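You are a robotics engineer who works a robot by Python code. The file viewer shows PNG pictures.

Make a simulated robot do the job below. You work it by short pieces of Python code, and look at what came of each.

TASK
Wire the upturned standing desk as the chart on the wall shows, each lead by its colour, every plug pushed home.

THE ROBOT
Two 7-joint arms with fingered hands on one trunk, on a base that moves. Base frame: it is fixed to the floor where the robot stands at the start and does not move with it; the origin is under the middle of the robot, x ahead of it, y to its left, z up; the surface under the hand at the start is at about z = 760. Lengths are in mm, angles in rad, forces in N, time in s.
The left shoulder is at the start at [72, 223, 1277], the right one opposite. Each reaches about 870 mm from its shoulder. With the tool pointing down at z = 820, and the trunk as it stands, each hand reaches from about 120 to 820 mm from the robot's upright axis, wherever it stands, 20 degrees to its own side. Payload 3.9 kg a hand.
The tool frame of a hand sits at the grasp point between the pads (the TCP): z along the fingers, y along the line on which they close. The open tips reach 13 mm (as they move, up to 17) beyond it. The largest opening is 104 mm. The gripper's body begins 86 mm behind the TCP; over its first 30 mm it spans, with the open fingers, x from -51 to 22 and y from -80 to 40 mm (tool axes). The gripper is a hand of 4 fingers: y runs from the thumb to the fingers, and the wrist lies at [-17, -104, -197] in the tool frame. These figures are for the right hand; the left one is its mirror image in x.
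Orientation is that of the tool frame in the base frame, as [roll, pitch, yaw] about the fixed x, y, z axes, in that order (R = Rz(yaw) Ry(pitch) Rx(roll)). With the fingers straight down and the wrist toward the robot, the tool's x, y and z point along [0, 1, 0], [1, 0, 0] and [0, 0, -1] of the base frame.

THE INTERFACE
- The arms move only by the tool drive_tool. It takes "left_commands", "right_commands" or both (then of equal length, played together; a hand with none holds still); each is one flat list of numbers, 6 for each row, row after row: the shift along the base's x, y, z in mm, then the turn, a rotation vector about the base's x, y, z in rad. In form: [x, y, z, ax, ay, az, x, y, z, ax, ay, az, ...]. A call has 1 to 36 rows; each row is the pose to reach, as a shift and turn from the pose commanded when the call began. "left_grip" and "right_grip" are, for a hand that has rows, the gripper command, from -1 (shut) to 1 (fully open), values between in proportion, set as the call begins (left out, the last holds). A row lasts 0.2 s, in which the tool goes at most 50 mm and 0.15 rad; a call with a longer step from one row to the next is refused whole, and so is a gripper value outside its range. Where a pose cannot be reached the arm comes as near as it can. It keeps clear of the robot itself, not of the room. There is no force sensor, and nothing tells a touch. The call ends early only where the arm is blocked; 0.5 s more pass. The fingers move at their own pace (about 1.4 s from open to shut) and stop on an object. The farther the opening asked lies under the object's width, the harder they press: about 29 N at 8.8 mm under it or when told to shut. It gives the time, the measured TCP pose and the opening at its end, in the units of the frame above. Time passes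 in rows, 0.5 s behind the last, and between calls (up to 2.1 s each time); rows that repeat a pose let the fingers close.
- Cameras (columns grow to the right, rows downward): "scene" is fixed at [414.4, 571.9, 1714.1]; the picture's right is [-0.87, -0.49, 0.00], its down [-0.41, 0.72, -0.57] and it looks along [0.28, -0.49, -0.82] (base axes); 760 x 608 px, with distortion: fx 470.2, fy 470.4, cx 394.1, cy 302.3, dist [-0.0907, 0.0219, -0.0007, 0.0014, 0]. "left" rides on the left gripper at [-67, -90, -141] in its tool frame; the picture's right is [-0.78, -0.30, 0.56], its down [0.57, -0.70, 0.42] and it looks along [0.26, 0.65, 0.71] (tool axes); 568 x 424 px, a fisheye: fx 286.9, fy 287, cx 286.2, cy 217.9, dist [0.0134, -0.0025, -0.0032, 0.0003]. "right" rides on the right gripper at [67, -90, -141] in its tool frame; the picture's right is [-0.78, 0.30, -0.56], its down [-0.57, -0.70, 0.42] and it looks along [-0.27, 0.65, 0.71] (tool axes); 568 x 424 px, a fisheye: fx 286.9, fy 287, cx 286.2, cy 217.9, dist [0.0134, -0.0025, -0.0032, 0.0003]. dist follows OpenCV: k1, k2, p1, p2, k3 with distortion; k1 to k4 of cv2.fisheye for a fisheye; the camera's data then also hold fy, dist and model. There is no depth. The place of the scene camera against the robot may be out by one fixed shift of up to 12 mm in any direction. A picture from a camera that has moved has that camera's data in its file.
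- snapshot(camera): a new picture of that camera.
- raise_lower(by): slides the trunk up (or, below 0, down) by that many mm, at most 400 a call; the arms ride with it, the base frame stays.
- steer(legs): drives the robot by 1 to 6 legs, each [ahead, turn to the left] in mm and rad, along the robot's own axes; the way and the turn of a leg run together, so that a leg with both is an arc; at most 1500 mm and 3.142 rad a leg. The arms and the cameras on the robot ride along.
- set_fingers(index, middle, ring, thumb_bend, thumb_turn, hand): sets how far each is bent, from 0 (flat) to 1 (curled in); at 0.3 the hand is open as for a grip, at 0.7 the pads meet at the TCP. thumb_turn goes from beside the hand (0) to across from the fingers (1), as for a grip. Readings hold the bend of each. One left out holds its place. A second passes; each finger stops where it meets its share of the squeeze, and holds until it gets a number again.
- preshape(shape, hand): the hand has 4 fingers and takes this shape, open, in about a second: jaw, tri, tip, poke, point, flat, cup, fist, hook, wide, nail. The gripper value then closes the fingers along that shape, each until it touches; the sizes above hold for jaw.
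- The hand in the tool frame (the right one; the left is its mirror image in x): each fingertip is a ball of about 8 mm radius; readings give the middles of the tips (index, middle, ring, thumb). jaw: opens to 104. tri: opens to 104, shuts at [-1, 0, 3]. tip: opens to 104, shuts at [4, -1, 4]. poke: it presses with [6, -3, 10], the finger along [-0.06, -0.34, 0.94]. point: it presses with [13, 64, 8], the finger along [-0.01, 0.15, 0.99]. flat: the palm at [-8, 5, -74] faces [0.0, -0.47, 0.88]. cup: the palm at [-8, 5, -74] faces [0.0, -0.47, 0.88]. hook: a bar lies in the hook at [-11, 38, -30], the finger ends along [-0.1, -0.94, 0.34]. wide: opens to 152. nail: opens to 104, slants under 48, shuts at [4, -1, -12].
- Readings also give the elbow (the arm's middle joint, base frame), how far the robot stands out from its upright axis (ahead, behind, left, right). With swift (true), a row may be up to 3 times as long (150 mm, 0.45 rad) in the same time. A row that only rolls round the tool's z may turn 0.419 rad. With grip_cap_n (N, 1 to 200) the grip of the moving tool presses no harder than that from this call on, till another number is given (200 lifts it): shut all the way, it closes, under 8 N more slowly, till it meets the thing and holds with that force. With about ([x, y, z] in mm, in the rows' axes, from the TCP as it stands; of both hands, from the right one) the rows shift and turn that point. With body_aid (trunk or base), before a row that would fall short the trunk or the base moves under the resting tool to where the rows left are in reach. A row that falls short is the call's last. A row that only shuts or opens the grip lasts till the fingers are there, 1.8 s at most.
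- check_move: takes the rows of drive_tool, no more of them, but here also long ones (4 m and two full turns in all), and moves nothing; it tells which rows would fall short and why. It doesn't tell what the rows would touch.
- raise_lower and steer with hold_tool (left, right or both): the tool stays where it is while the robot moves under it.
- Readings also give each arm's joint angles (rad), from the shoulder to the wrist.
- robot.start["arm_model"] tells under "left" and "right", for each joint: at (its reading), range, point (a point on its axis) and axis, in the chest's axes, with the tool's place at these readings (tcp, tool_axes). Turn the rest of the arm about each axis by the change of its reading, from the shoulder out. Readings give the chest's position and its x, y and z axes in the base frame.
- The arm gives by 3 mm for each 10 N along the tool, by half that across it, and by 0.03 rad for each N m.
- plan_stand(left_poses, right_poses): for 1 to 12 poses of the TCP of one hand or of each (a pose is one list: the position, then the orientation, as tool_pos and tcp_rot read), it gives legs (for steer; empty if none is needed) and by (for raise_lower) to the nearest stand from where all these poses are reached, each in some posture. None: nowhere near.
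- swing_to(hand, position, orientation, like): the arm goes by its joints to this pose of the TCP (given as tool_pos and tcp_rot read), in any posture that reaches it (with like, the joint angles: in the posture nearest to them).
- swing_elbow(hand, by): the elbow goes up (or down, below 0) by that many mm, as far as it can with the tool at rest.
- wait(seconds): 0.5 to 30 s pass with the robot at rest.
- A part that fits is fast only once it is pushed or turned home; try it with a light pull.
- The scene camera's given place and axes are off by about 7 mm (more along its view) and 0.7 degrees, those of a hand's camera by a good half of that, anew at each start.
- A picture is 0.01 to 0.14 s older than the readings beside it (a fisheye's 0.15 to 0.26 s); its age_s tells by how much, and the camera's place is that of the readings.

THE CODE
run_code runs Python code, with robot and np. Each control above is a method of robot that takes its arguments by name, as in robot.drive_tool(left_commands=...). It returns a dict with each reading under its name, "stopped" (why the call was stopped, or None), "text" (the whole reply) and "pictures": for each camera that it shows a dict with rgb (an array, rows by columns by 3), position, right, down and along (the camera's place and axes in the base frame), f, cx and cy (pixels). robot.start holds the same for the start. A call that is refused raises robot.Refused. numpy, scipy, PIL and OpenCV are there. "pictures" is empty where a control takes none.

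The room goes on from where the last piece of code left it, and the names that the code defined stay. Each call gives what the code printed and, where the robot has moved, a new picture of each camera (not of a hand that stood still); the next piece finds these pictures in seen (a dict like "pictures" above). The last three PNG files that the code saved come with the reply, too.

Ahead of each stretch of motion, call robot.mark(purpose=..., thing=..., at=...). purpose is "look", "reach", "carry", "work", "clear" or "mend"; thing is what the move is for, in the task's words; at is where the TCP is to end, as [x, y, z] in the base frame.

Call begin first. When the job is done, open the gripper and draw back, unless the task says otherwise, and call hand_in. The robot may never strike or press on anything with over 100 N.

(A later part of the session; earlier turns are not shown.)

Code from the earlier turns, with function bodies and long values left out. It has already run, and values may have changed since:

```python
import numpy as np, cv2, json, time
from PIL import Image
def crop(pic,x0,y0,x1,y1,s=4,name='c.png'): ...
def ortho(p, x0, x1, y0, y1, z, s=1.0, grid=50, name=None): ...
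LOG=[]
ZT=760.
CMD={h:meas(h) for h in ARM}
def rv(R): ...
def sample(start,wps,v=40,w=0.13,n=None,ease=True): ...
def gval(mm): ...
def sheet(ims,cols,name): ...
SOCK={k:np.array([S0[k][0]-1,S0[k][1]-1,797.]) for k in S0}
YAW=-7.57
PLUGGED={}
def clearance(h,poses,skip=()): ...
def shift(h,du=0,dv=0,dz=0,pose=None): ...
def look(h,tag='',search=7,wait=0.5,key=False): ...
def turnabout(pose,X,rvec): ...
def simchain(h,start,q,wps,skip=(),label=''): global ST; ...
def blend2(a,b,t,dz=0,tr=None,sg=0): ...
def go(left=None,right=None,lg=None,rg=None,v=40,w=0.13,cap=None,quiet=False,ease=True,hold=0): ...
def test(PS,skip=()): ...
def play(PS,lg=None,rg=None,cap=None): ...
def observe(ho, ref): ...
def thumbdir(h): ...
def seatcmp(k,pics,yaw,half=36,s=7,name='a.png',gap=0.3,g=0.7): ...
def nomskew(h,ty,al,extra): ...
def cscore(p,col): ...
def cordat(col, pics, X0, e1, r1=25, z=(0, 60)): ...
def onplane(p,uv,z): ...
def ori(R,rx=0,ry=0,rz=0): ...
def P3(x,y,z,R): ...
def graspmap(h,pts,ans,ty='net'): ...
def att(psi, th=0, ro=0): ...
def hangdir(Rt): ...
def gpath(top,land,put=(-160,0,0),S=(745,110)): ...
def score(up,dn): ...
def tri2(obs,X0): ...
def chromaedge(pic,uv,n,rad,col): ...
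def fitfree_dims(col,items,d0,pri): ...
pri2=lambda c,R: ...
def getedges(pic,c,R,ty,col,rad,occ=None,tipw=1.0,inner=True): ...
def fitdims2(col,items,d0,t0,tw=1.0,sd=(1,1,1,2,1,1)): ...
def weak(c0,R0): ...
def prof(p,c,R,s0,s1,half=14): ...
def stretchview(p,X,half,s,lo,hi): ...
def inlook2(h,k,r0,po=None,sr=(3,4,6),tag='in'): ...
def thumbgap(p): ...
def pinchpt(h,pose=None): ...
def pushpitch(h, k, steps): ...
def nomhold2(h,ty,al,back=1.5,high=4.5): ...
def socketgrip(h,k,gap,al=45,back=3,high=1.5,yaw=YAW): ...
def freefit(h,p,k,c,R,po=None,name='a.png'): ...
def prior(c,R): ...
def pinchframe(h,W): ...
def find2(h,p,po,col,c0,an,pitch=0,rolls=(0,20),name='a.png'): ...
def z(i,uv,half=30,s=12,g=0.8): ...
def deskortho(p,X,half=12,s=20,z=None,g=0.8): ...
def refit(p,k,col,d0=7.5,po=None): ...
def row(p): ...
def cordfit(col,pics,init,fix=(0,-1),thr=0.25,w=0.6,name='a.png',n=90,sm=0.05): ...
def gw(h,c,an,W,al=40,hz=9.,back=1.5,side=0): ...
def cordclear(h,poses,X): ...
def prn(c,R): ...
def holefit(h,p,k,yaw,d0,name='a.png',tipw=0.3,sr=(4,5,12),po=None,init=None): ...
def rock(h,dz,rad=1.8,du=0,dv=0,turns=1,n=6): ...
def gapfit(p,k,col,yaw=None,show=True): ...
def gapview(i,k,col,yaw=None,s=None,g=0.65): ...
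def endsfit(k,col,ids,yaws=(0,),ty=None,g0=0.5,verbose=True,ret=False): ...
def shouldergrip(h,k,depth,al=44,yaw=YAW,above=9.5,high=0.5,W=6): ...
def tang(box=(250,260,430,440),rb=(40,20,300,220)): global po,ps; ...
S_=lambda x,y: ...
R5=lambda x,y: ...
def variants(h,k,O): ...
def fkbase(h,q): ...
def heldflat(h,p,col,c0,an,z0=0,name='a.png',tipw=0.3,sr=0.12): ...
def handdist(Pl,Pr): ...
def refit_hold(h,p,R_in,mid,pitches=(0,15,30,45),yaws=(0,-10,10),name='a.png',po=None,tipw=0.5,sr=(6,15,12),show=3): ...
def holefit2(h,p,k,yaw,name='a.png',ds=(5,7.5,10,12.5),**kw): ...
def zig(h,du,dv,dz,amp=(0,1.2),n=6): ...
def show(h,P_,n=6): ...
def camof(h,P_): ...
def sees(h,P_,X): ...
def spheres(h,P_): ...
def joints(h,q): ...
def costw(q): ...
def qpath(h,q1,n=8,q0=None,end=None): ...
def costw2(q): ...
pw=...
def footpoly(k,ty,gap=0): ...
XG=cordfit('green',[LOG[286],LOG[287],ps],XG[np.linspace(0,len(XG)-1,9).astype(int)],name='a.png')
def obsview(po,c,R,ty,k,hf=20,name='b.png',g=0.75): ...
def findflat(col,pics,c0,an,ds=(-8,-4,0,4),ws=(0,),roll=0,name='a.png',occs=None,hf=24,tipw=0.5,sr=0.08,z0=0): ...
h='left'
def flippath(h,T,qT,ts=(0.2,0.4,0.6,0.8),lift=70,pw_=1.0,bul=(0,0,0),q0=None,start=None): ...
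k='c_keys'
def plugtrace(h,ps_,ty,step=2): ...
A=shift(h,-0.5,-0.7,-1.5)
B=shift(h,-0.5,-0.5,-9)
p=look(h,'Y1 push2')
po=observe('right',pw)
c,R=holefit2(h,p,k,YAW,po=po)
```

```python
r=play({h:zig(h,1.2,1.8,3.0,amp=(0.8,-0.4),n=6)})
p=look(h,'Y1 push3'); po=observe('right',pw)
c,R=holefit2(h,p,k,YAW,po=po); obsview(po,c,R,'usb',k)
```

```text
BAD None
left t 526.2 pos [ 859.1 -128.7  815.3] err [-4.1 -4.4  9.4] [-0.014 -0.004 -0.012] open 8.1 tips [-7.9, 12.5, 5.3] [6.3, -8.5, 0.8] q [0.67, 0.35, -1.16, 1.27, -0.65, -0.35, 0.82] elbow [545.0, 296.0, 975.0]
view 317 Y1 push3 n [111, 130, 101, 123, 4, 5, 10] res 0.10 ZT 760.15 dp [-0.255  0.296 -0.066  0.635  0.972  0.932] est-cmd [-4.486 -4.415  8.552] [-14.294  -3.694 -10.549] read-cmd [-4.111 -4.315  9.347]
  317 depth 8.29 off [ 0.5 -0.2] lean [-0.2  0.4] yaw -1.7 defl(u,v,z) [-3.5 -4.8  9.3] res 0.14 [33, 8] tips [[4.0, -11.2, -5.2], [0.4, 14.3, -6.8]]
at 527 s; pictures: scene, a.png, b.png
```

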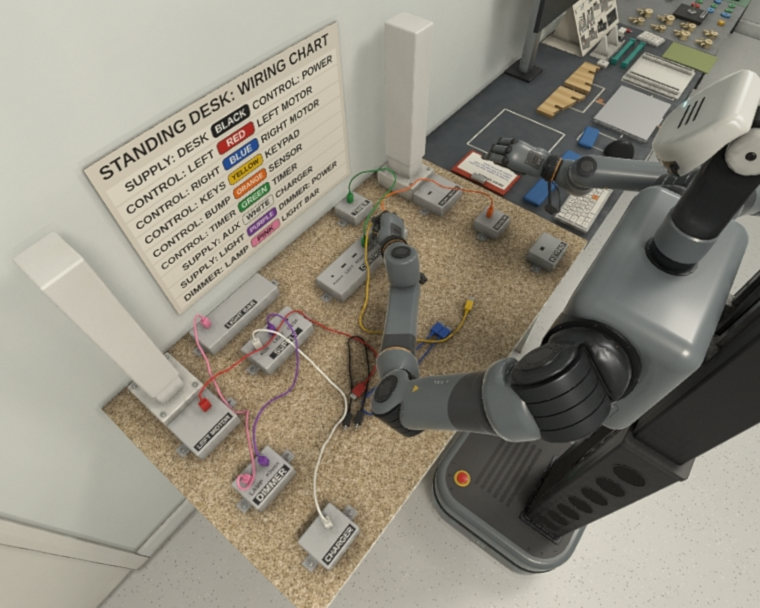

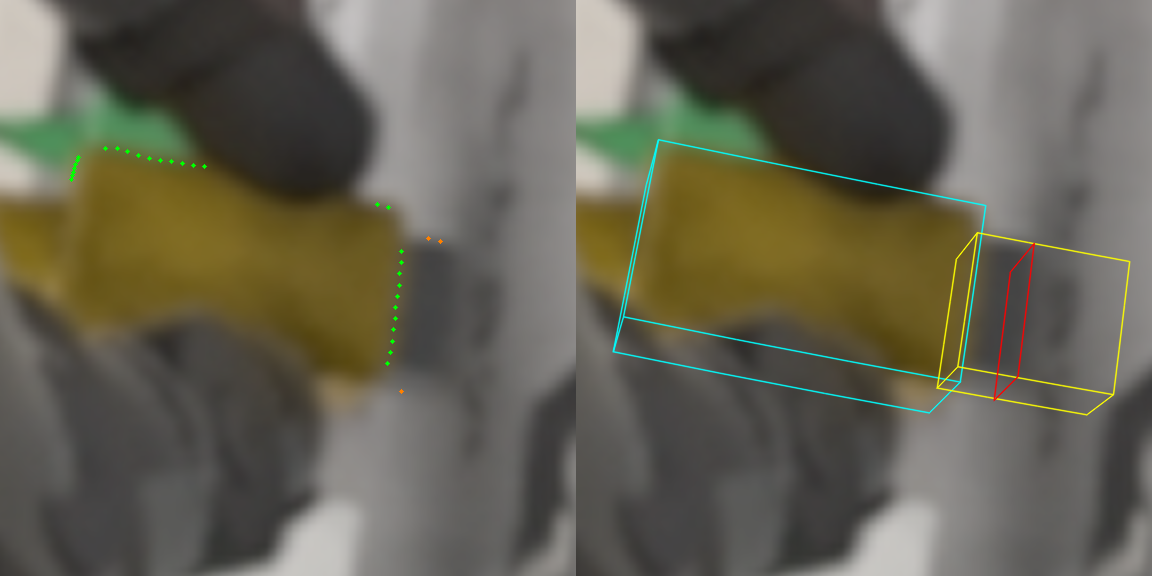

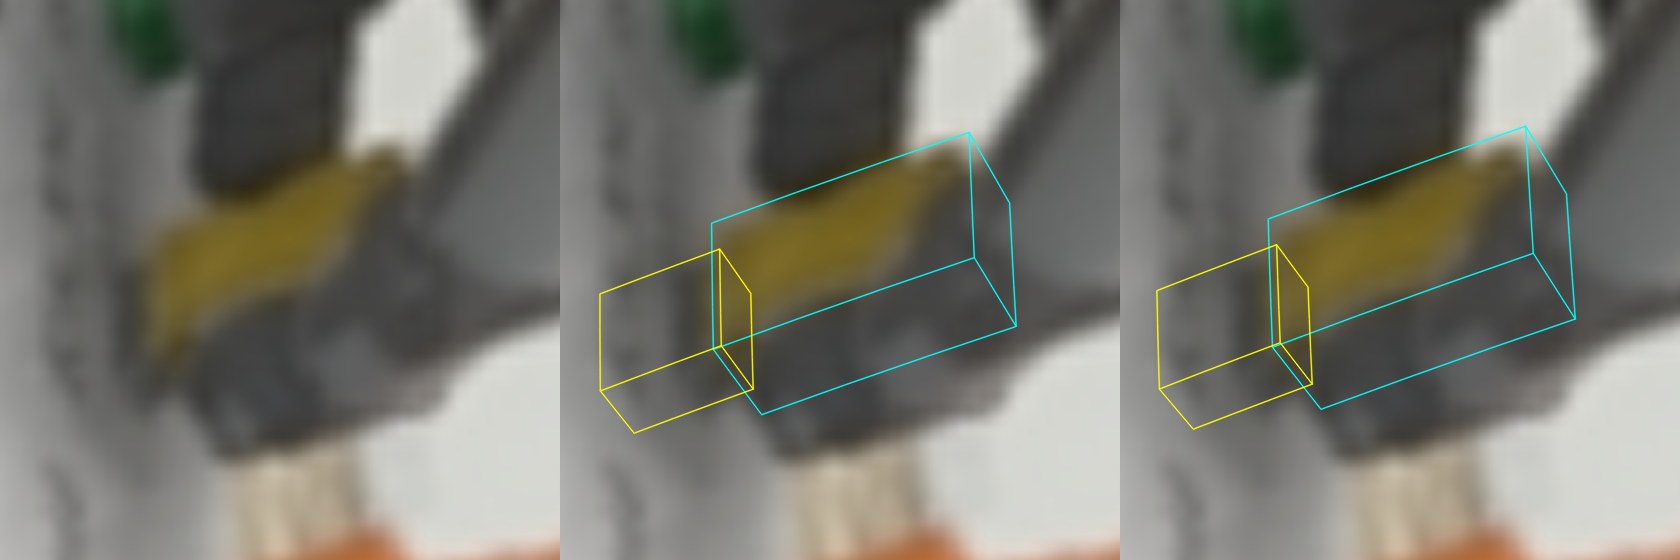

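```python
def wig(h,k,dz,seq):
    X=SOCK[k]+[0,0,20]-(np.array(ST[h+'_tool_pos'])-CMD[h][0]); n=len(seq)
    return [shift(h,du,dv,-dz*(i+1)/n,turnabout(CMD[h],X,np.radians([0,0,yw]))) for i,(du,dv,yw) in enumerate(seq)]
r=play({h:wig(h,k,0.8,[(-1,0.3,-2),(-2.2,0.6,-4),(-2.2,0.6,0),(-1,1.2,3),(0.5,1.2,0),(1.2,0.8,-3),(-0.8,0.8,-2)])})
p=look(h,'Y1 wig'); po=observe('right',pw)
c,R=holefit2(h,p,k,YAW,po=po); obsview(po,c,R,'usb',k)
```

```text
BAD None
left t 528.6 pos [ 859.8 -127.8  813. ] err [-2.9 -4.6  7.9] [-0.015 -0.005 -0.009] open 8.3 tips [-8.0, 14.5, 4.9] [5.9, -6.7, 0.8] q [0.66, 0.36, -1.15, 1.27, -0.66, -0.3, 0.81] elbow [544.0, 301.0, 971.0]
view 319 Y1 wig n [111, 130, 100, 125, 7, 6, 4, 5, 6] res 0.11 ZT 760.15 dp [-0.308  0.252  0.203  0.669  1.193 -0.08 ] est-cmd [-4.156 -4.145  7.728] [-14.43   -3.914  -8.527] read-cmd [-2.894 -4.649  7.947]
  319 depth 8.85 off [0.7 0.8] lean [1.9 2.6] yaw -1.5 defl(u,v,z) [-2.3 -5.   7.9] res 0.17 [36, 5] tips [[3.4, -11.8, -5.3], [1.3, 13.8, -5.8]]
at 529 s; pictures: scene, a.png, b.png
```

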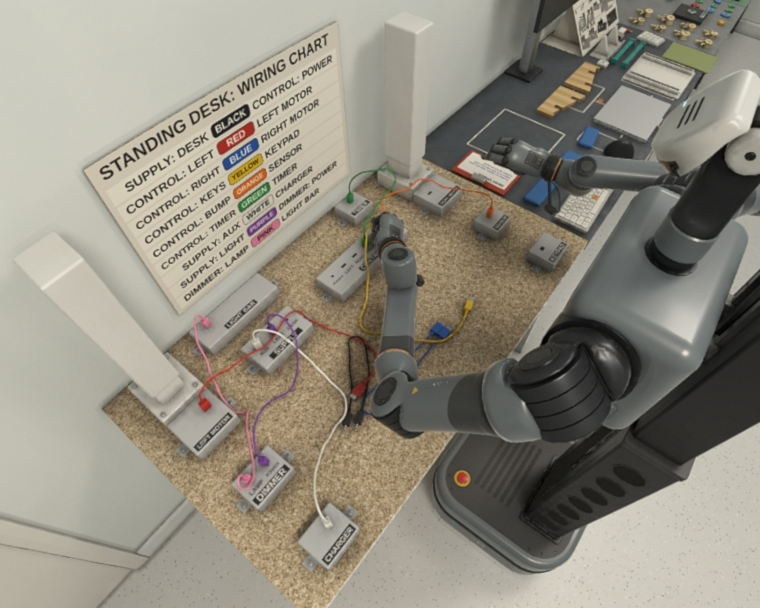

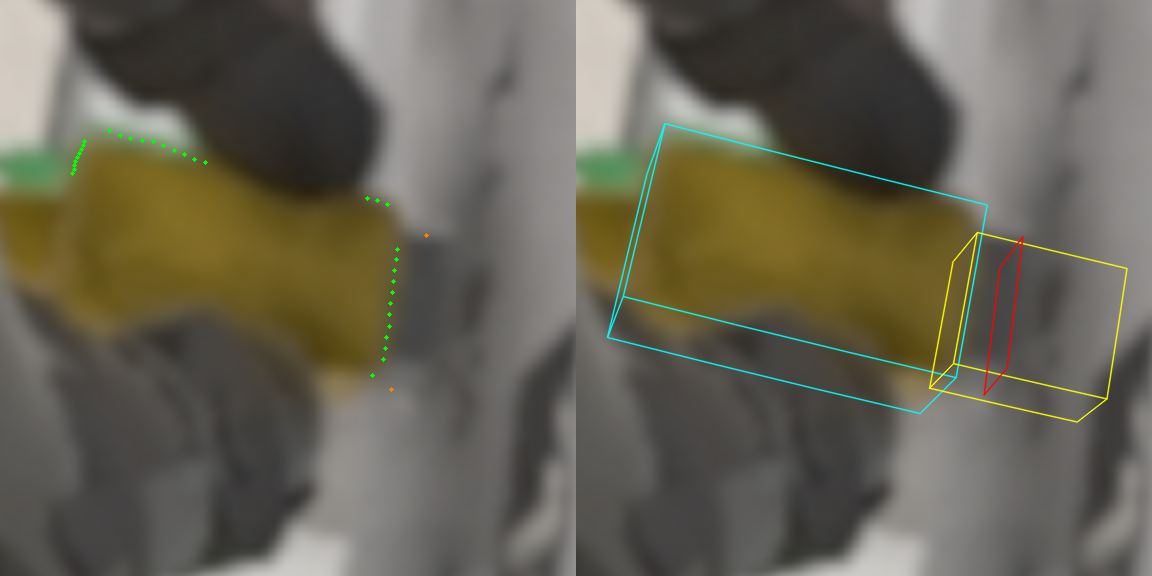

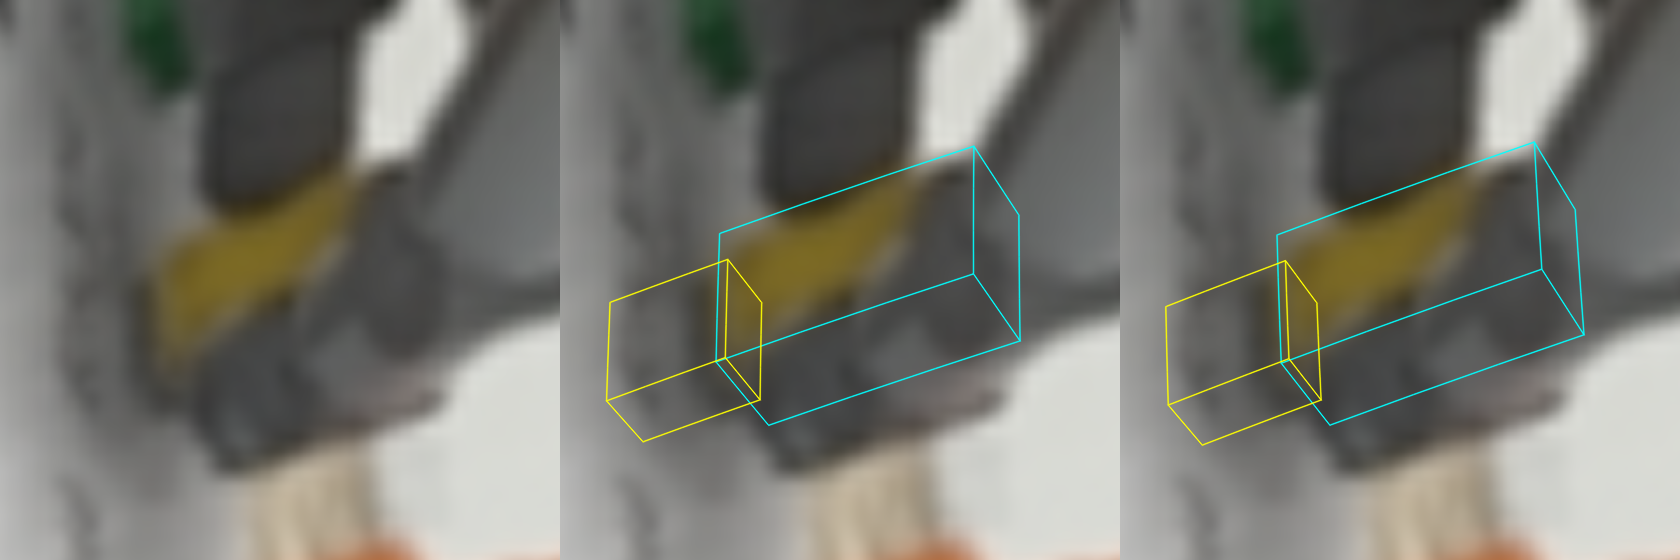

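```python
A=shift(h,-2.0,-4.5,7.5)
Gs=socketgrip(h,k,4.25,al=42,back=5.0,high=1.5,yaw=YAW-1)
Xp=SOCK[k]+[0,0,4.25+13.6+5]
d_,w_=thumbdir(h); print(d_,w_)
Gs=turnabout(Gs,Xp,np.radians(4)*np.cross([0,0,1.],w_)); Gs=(Gs[0]-np.array([-0.5,0.6,0.2]),Gs[1])
print((Gs[0]-A[0]).round(1),np.degrees(rv(Gs[1]@A[1].T)).round(1))
clearance(h,[Gs,shift(h,0,0,-5,Gs)],skip=(k,)); cordclear(h,[Gs],XG)
robot.mark(purpose='mend',thing='yellow plug in CONTROL: KEYS',at=Gs[0].tolist())
r=play({h:[blend2(CMD[h],A,0.6),A]})
r=go(left=[shift(h,0,0.5,1)],lg=gval(21),hold=1)
r=go(left=[Gs],v=8,w=0.06); p=look(h,'Y1 regrip'); po=observe('right',pw)
c,R=holefit2(h,p,k,YAW,po=po)
```

```text
[ 0.989 -0.15   0.   ] [ 0.15   0.989 -0.   ]
[ 5.  -6.3 11.9] [ 4.  -2.3 -7.1]
 clear: [('idxDIP', (-0.6, 'plug c_bump', 1)), ('thumbIP', (6.3, 'plug c_timer', 1)), ('idxPIP', (17.7, 'plug c_bump', 1)), ('midPIP', (25.1, 'plug c_bump', 1)), ('thumbbase', (34.4, 'control', 1))]
 ik: maxerr 0.0 0.000 minmargin 0.81 qend [ 0.788  0.409 -1.257  1.263 -0.53  -0.246  0.74 ] elbow [567. 303. 999.]
 cord clearance [('ringPIP', (2, 0)), ('thumbIP', (14, 0)), ('thumb', (16, 0)), ('midPIP', (20, 0)), ('ringK', (37, 0))]
left t 529.8 pos [ 859.1 -127.9  813.5] err [-1.  -0.6  0.9] [-0.006 -0.001 -0.   ] open 7.7 tips [-8.4, 14.2, 4.5] [6.4, -8.1, 0.8] q [0.7, 0.37, -1.19, 1.29, -0.63, -0.34, 0.84] elbow [550.0, 305.0, 980.0]
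left t 530.7 pos [ 861.  -126.5  815.6] err [0.8 0.4 2. ] [-0.003 -0.003  0.002] open 19.1 tips [-8.1, 17.4, 4.3] [-0.3, -17.5, 3.2] q [0.7, 0.38, -1.19, 1.29, -0.62, -0.34, 0.83] elbow [552.0, 305.0, 981.0]
left t 531.7 pos [ 864.1 -133.2  824.3] err [-1.   0.5 -0.2] [-0.001 -0.004 -0.003] open 20.5 tips [-8.1, 17.4, 4.3] [-0.3, -19.3, 3.0] q [0.81, 0.43, -1.28, 1.29, -0.54, -0.26, 0.77] elbow [570.0, 307.0, 1004.0]
view 321 Y1 regrip n [113, 130, 101, 126, 7, 6, 5, 6, 7] res 0.10 ZT 760.16 dp [-0.352  0.304 -0.728 -0.268  0.355  1.091] est-cmd [-1.067  0.458  0.427] [-0.959 -2.11  -4.034] read-cmd [-0.879  0.381  0.098]
  321 depth 8.99 off [ 0.2 -0.4] lean [-1.3 -1.9] yaw -3.9 defl(u,v,z) [-0.9  0.3  0.1] res 0.16 [70, 26] tips [[-7.3, -20.4, -1.1], [-3.1, 16.7, -4.7]]
at 532 s; pictures: scene, left, a.png
```

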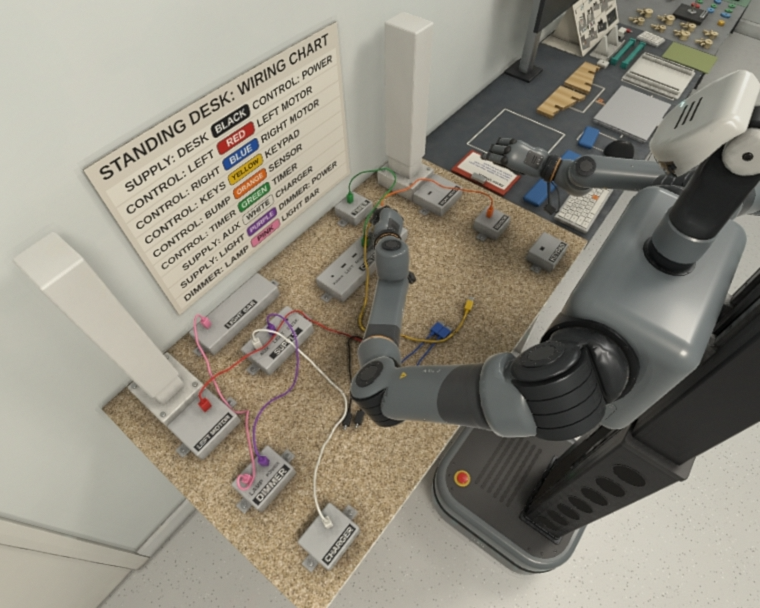

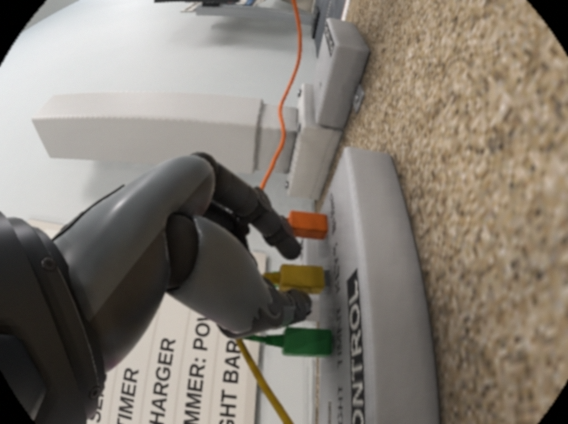

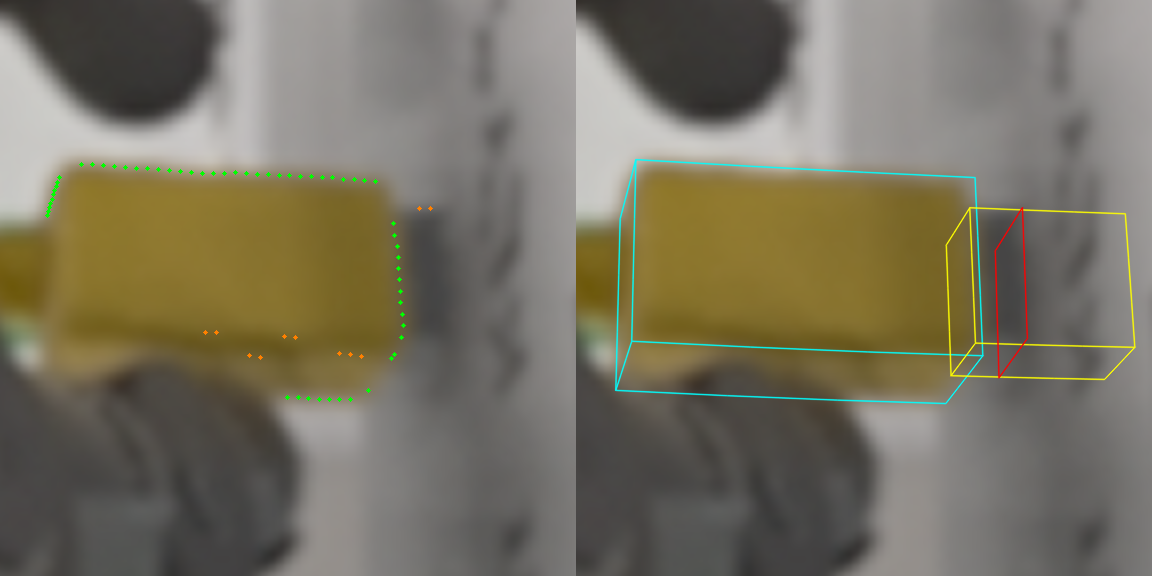

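```python
r=go(left=[shift(h,1.0,1.8,0)],lg=-1,cap=22,hold=1)
robot.mark(purpose='work',thing='yellow plug into CONTROL: KEYS',at=(CMD[h][0]-[0,0,4]).tolist())
A=shift(h,0.8,1.2,-4); r=play({h:[A]+[shift(h,du,dv,-dz) for du,dv,dz in ((1.2,2.6,6.5),(2.0,1.8,8),(0.8,3.0,9),(2.2,3.4,10),(1.5,2.6,10.5))]})
p=look(h,'Y1 press'); po=observe('right',pw)
c,R=holefit2(h,p,k,YAW,ds=(9,11,12.5),po=po); obsview(po,c,R,'usb',k)
```

```text
left t 533.1 pos [ 866.3 -132.1  824.5] err [-0.  -0.1 -0. ] [-0.    -0.002 -0.006] open 6.7 tips [-8.2, 9.9, 5.1] [1.2, -14.1, 2.8] q [0.81, 0.43, -1.28, 1.29, -0.54, -0.26, 0.77] elbow [573.0, 309.0, 1003.0]
BAD None
left t 534.6 pos [ 865.  -131.1  821.6] err [-3.1 -1.5  7.6] [-0.012 -0.006 -0.005] open 6.7 tips [-7.6, 12.7, 5.3] [4.3, -10.1, 1.8] q [0.77, 0.41, -1.24, 1.26, -0.58, -0.22, 0.77] elbow [567.0, 305.0, 996.0]
view 323 Y1 press n [106, 126, 97, 122, 7, 6, 4, 4] res 0.11 ZT 760.16 dp [ 0.135 -0.092 -0.864  0.732  0.552 -0.171] est-cmd [-3.125 -1.417  6.7  ] [-10.75   -6.012  -4.733] read-cmd [-3.037 -1.452  7.498]
  323 depth 8.78 off [-0.1 -0.1] lean [-3.7  2.7] yaw -6.1 defl(u,v,z) [-2.8 -1.8  7.5] res 0.11 [45, 14] tips [[-2.4, -11.6, -0.9], [-4.3, 14.3, -2.0]]
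at 535 s; pictures: scene, left, a.png, b.png
```

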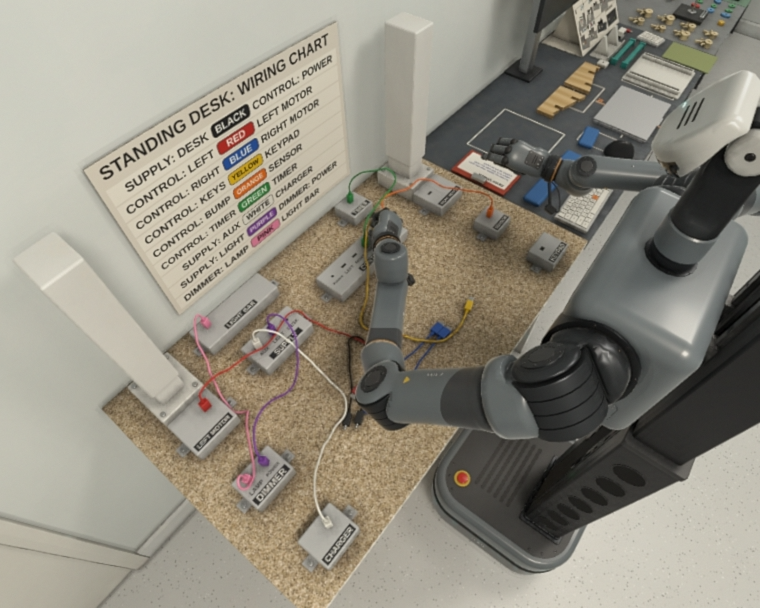

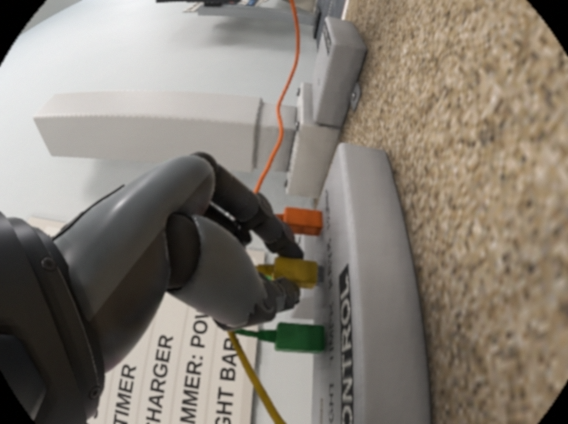

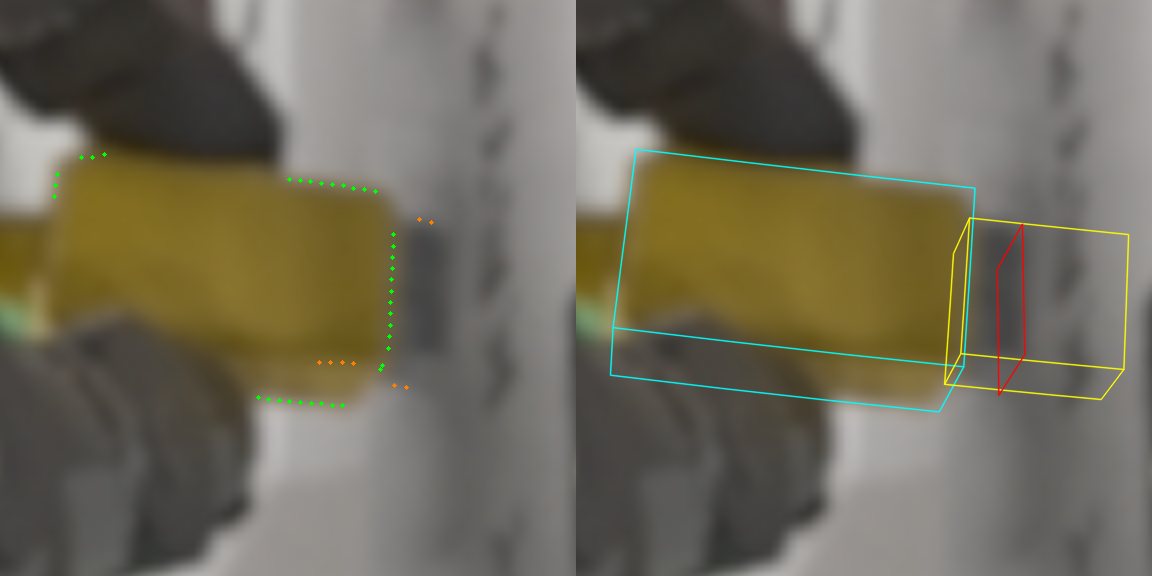

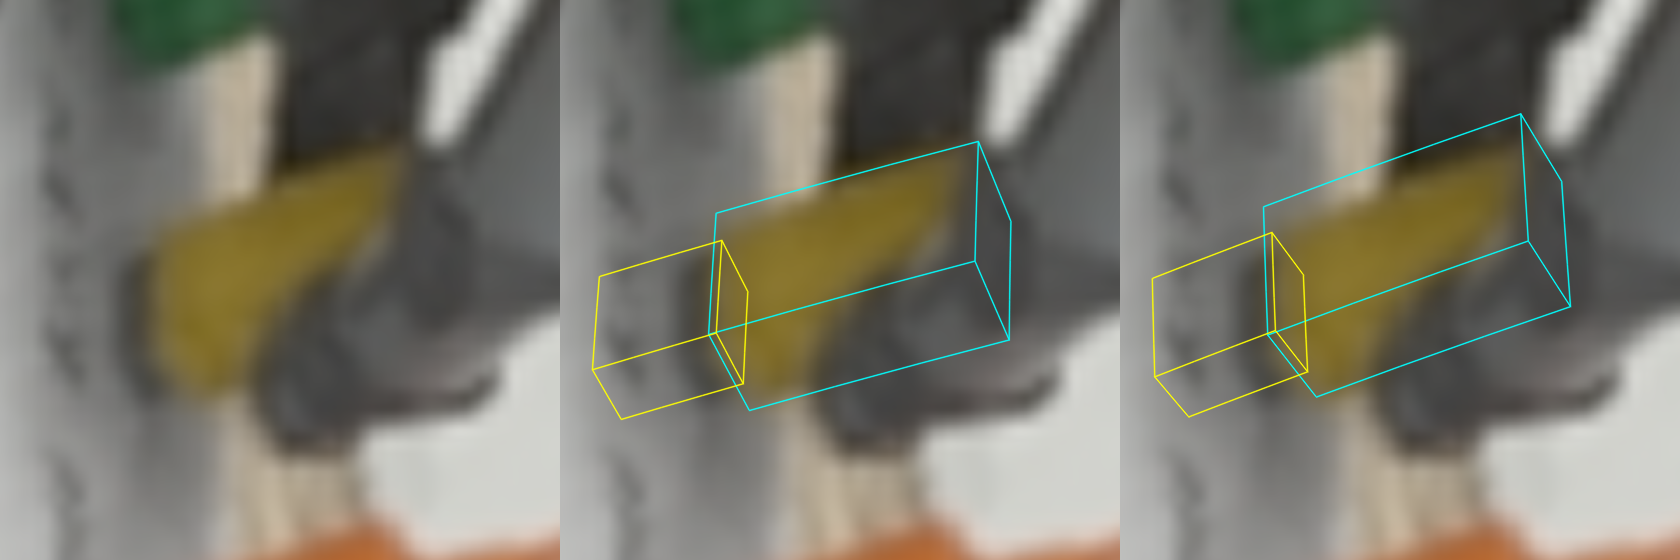

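```python
r=play({h:zig(h,-2.8,2.6,1.5,amp=(0.5,0.5),n=6)})
p=look(h,'Y1 press2'); po=observe('right',pw)
c,R=holefit2(h,p,k,YAW,ds=(9,11,12.5),po=po); obsview(po,c,R,'usb',k)
```

```text
BAD None
left t 536.7 pos [ 864.5 -129.   819.9] err [-1.2 -2.3  7.4] [-0.011 -0.009 -0.004] open 5.4 tips [-7.9, 14.1, 4.8] [2.9, -10.4, 1.8] q [0.76, 0.42, -1.23, 1.27, -0.58, -0.22, 0.76] elbow [565.0, 306.0, 994.0]
view 325 Y1 press2 n [106, 128, 123, 97, 9, 8, 4, 4] res 0.11 ZT 760.17 dp [-0.44  -0.023 -0.159 -0.666  0.291 -0.404] est-cmd [-1.381 -2.572  7.957] [-11.627  -7.884  -4.801] read-cmd [-1.104 -2.298  7.398]
  325 depth 9.02 off [ 0.4 -0.2] lean [-0.8  0.6] yaw -6.5 defl(u,v,z) [-0.8 -2.4  7.4] res 0.19 [47, 13] tips [[-2.5, -12.2, -1.0], [-3.7, 14.6, -2.8]]
at 537 s; pictures: scene, a.png, b.png
```

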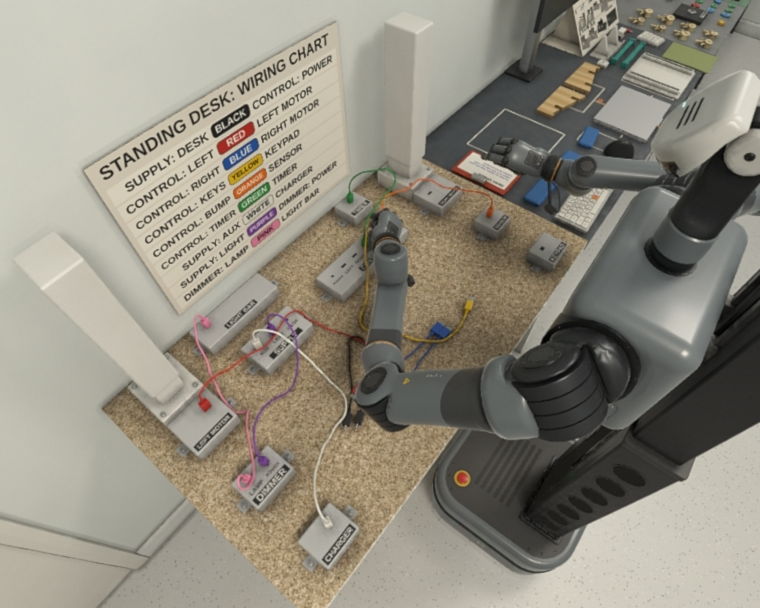

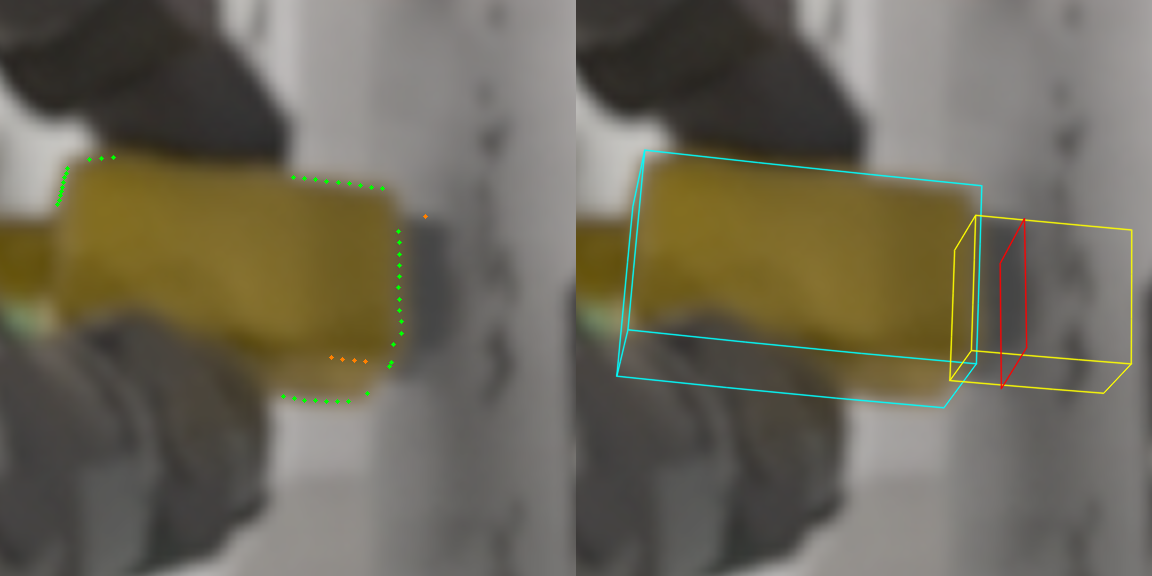

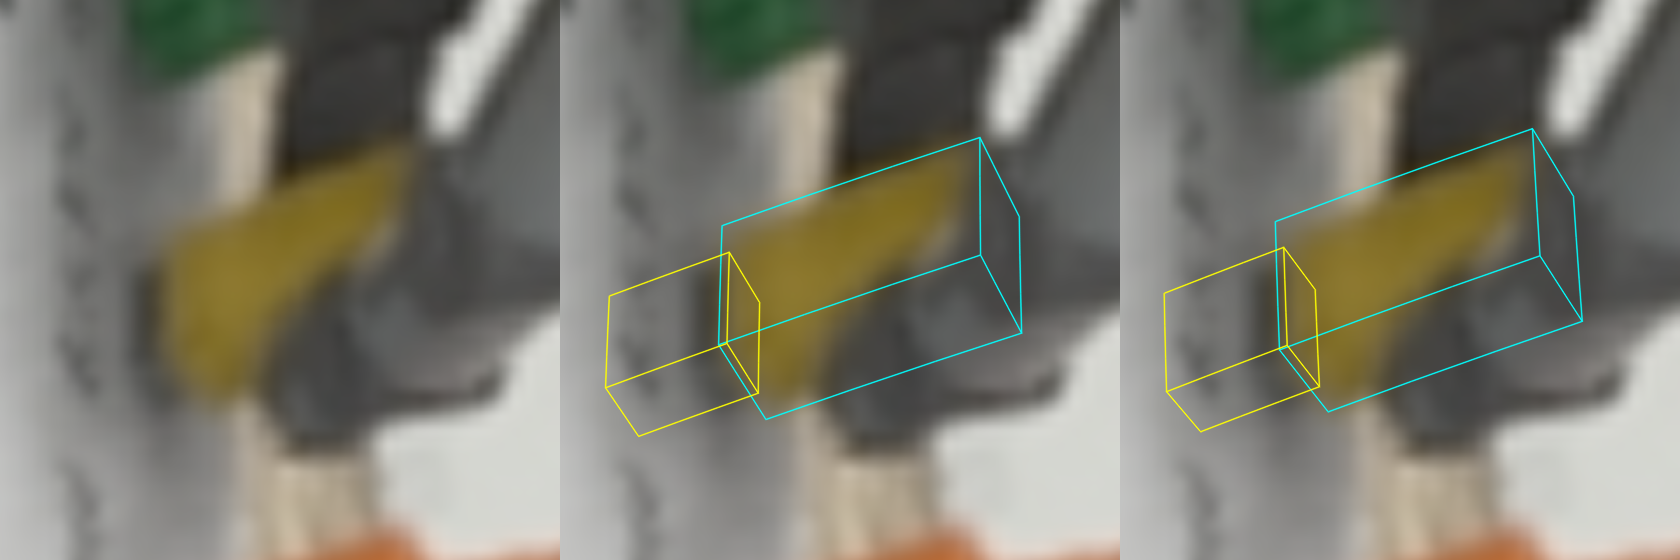

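```python
r=play({h:wig(h,k,4.0,[(0.4,0.9,1),(-0.6,0.3,2),(0.6,1.6,2.5),(-0.6,1.8,2),(0.8,0.8,2.5),(0.0,1.4,2)])})
p=look(h,'Y1 press3'); po=observe('right',pw)
c,R=holefit2(h,p,k,YAW,ds=(9,11,12.5),po=po); obsview(po,c,R,'usb',k)
```

```text
BAD None
left t 538.7 pos [ 864.2 -128.6  816. ] err [-1.5 -3.2  7.5] [-0.01  -0.003 -0.003] open 6.3 tips [-7.9, 14.1, 4.8] [2.9, -10.4, 1.8] q [0.76, 0.41, -1.24, 1.27, -0.57, -0.27, 0.77] elbow [562.0, 307.0, 992.0]
view 327 Y1 press3 n [104, 123, 117, 91, 7, 6, 4] res 0.10 ZT 760.16 dp [ 0.358 -0.245  0.268 -1.438  0.366  1.052] est-cmd [-2.002 -3.207  7.983] [-9.929 -1.03  -4.733] read-cmd [-1.537 -3.237  7.498]
  327 depth 12.79 off [ 1.  -0.5] lean [ 0.9 -0.9] yaw -3.7 defl(u,v,z) [-1.1 -3.4  7.5] res 0.21 [51, 14] tips [[-2.1, -12.0, -1.6], [-3.9, 14.9, -3.0]]
at 539 s; pictures: scene, left, a.png, b.png
```

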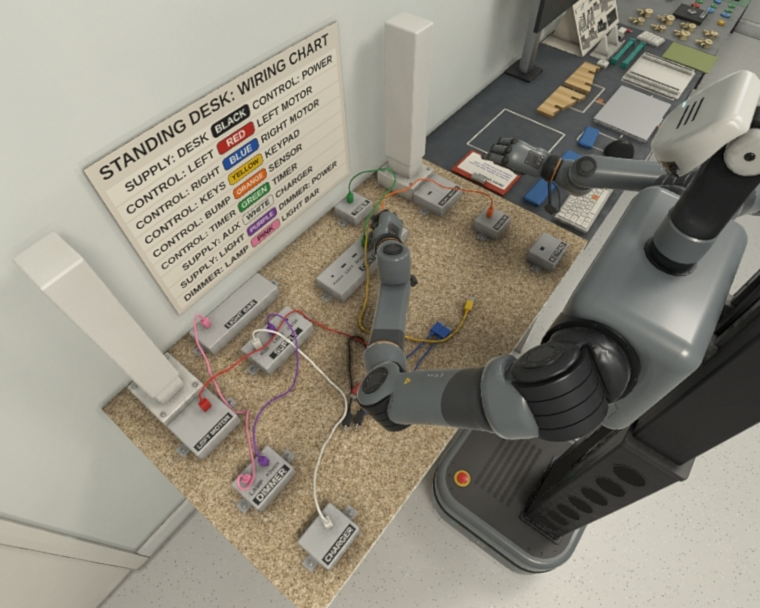

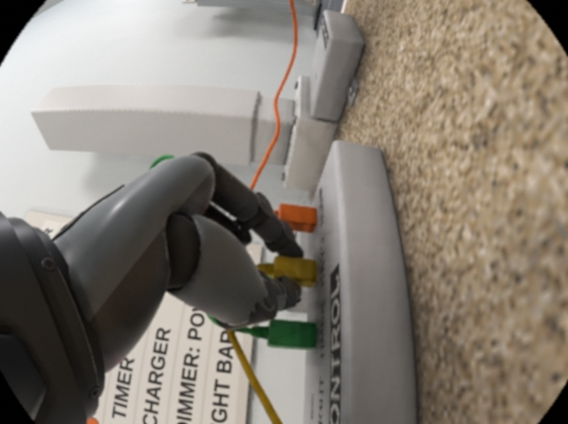

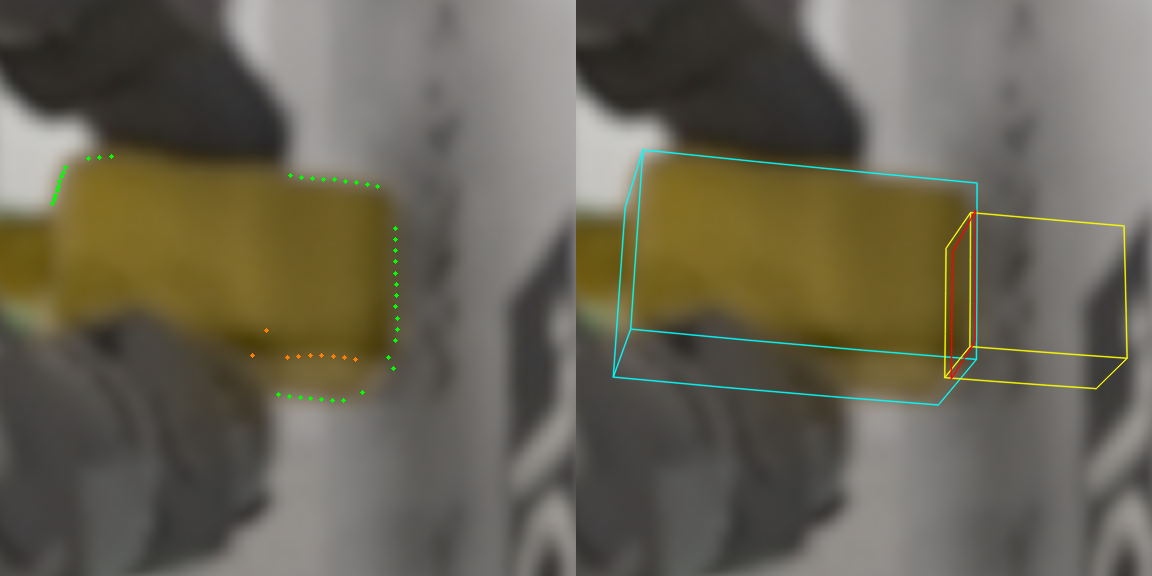

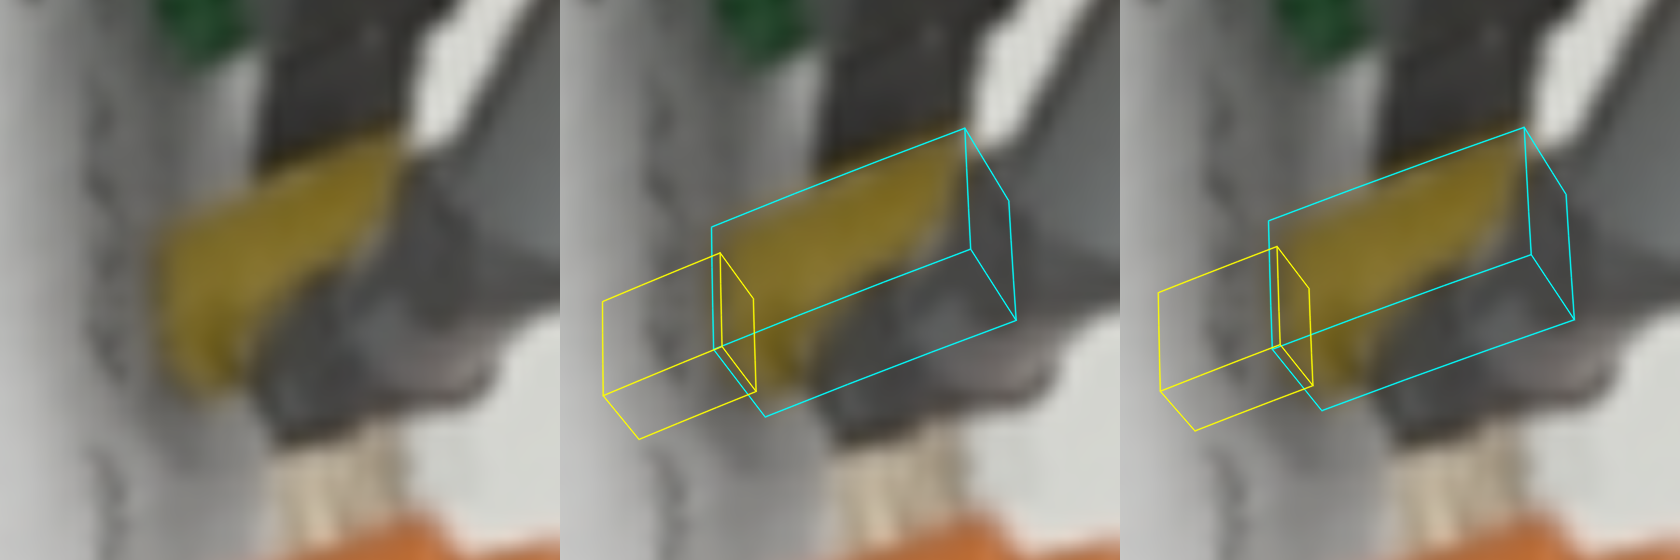

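```python
PLUGGED['c_keys']='yellow'
A=shift(h,0,0,-1.5); B=shift(h,-0.8,-3.2,7.0)
r=play({h:[A,A,blend2(A,B,0.6),B]})
C=shift(h,-22,1,3,B); Dd=shift(h,-70,4,14,B)
robot.mark(purpose='clear',thing='yellow plug in CONTROL: KEYS',at=Dd[0].tolist())
r=go(left=[shift(h,-1,0.5,1.0)],lg=gval(22),hold=1,cap=16)
ps_=sample(CMD[h],[C,Dd],v=22)
if test({h:ps_},skip=('c_keys',)):
    r=play({h:ps_}); p=look(h,'after keys'); po=observe('right',pw)
    c,R,inf=endsfit('c_keys','yellow',[p['id'],po['id']],ret=True); endsfit('c_bump','orange',[p['id'],po['id']]); endsfit('c_timer','green',[p['id'],po['id']])
    Image.fromarray(po['rgb']).save('a.png')
```

```text
left t 540.2 pos [ 864.2 -128.5  817.5] err [-0.3 -0.1  2. ] [-0.003  0.001 -0.002] open 6.8 tips [-7.6, 13.3, 5.1] [1.6, -10.5, 1.0] q [0.77, 0.41, -1.26, 1.28, -0.55, -0.29, 0.76] elbow [567.0, 306.0, 998.0]
left t 541.0 pos [ 865.  -127.2  816.9] err [1.4 0.6 0.4] [-0.001  0.005  0.001] open 15.1 tips [-7.8, 17.9, 6.0] [2.6, -14.1, 1.9] q [0.78, 0.42, -1.27, 1.29, -0.54, -0.3, 0.76] elbow [568.0, 305.0, 997.0]
left
 clear: [('idxDIP', (11.8, 'plug c_bump', 0)), ('thumbIP', (15.1, 'control', 0)), ('idxPIP', (25.8, 'plug c_bump', 0)), ('midPIP', (31.0, 'plug c_bump', 0)), ('thumbbase', (37.4, 'control', 0))]
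 ik: maxerr 0.0 0.000 minmargin 0.84 qend [ 0.712  0.542 -1.328  1.603 -0.51  -0.488  0.704] elbow [553. 346. 994.]
  5 rows; every row is in reach
left t 542.5 pos [ 795.  -113.5  830.1] err [-0.7  1.7  0.6] [ 0.     0.004 -0.001] open 20.6 tips [-8.0, 18.6, 4.0] [0.4, -20.6, 3.3] q [0.72, 0.55, -1.34, 1.6, -0.52, -0.49, 0.73] elbow [561.0, 348.0, 1003.0]
view 329 after keys n [206, 186, 182, 30, 162, 28, 6, 6, 9, 9] res 0.17 ZT 760.17 dp [ 0.109 -0.026 -0.696 -0.342  0.745 -0.276] est-cmd [-0.541  1.14  -0.03 ] [ 1.197  4.938 -0.287] read-cmd [-0.259  1.843  0.598]
c_keys centre h 14.35 gap 0.75 yaw 3 lean [-0.7 -0.8] res 0.21
    view 329  bottom - top -
    view 330  bottom 1.38 (3) top 27.84 (2)
c_bump centre h 14.26 gap 0.66 yaw -1 lean [0.  0.7] res 0.12
    view 329  bottom - top 27.74 (2)
    view 330  bottom 1.25 (4) top 27.92 (2)
c_timer centre h 14.78 gap 1.18 yaw -6 lean [0.8 1.1] res 0.07
    view 329  bottom 1.23 (6) top -
    view 330  bottom 0.83 (1) top 28.06 (1)
at 543 s; pictures: scene, left, a.png
```

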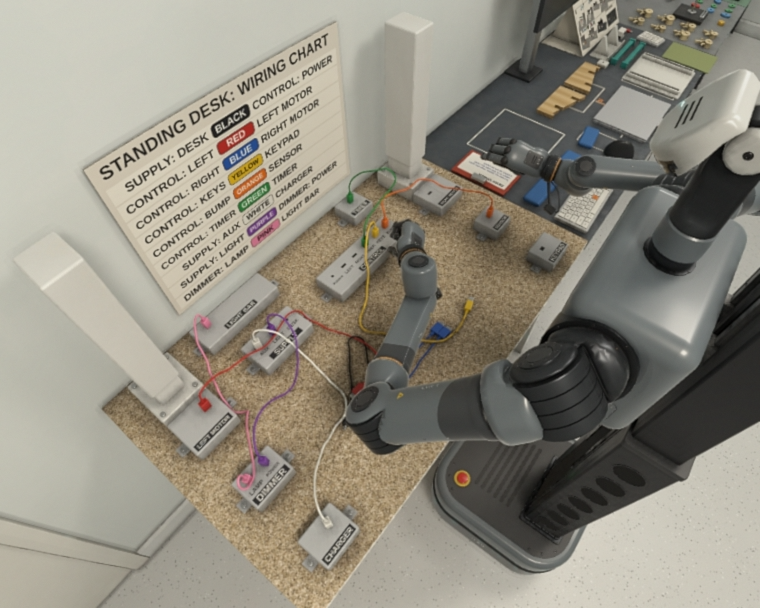

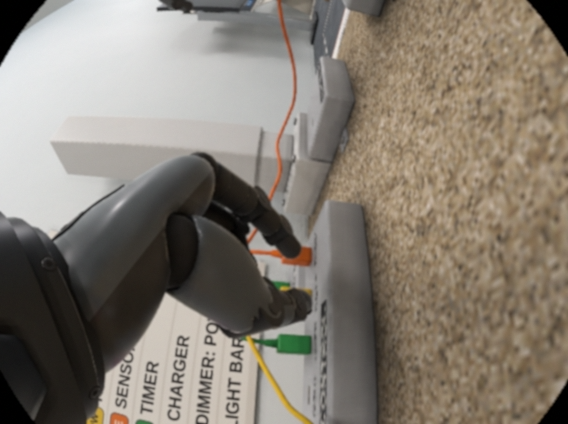

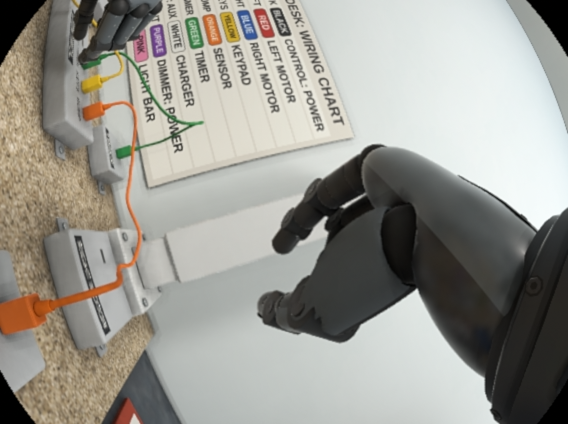

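```python
crop(LOG[305],110,0,380,125,s=5,name='a.png')
ims=[ortho(LOG[i],580,950,60,420,ZT+5,s=2.0) for i in (305,)]+[ortho(LOG[288],580,950,60,420,ZT+5,s=2.0)]
scs=[q for q in LOG if q['cam']=='scene']; print([q['id'] for q in scs[-6:]])
ims[1]=ortho(seen['scene']|{k_:LOG[288][k_] for k_ in LOG[288] if k_!='rgb'},580,950,60,420,ZT+5,s=2.0)
sheet(ims,2,'b.png')
```

```text
[261, 263, 266, 284, 288, 308]
at 543 s; pictures: a.png, b.png
```

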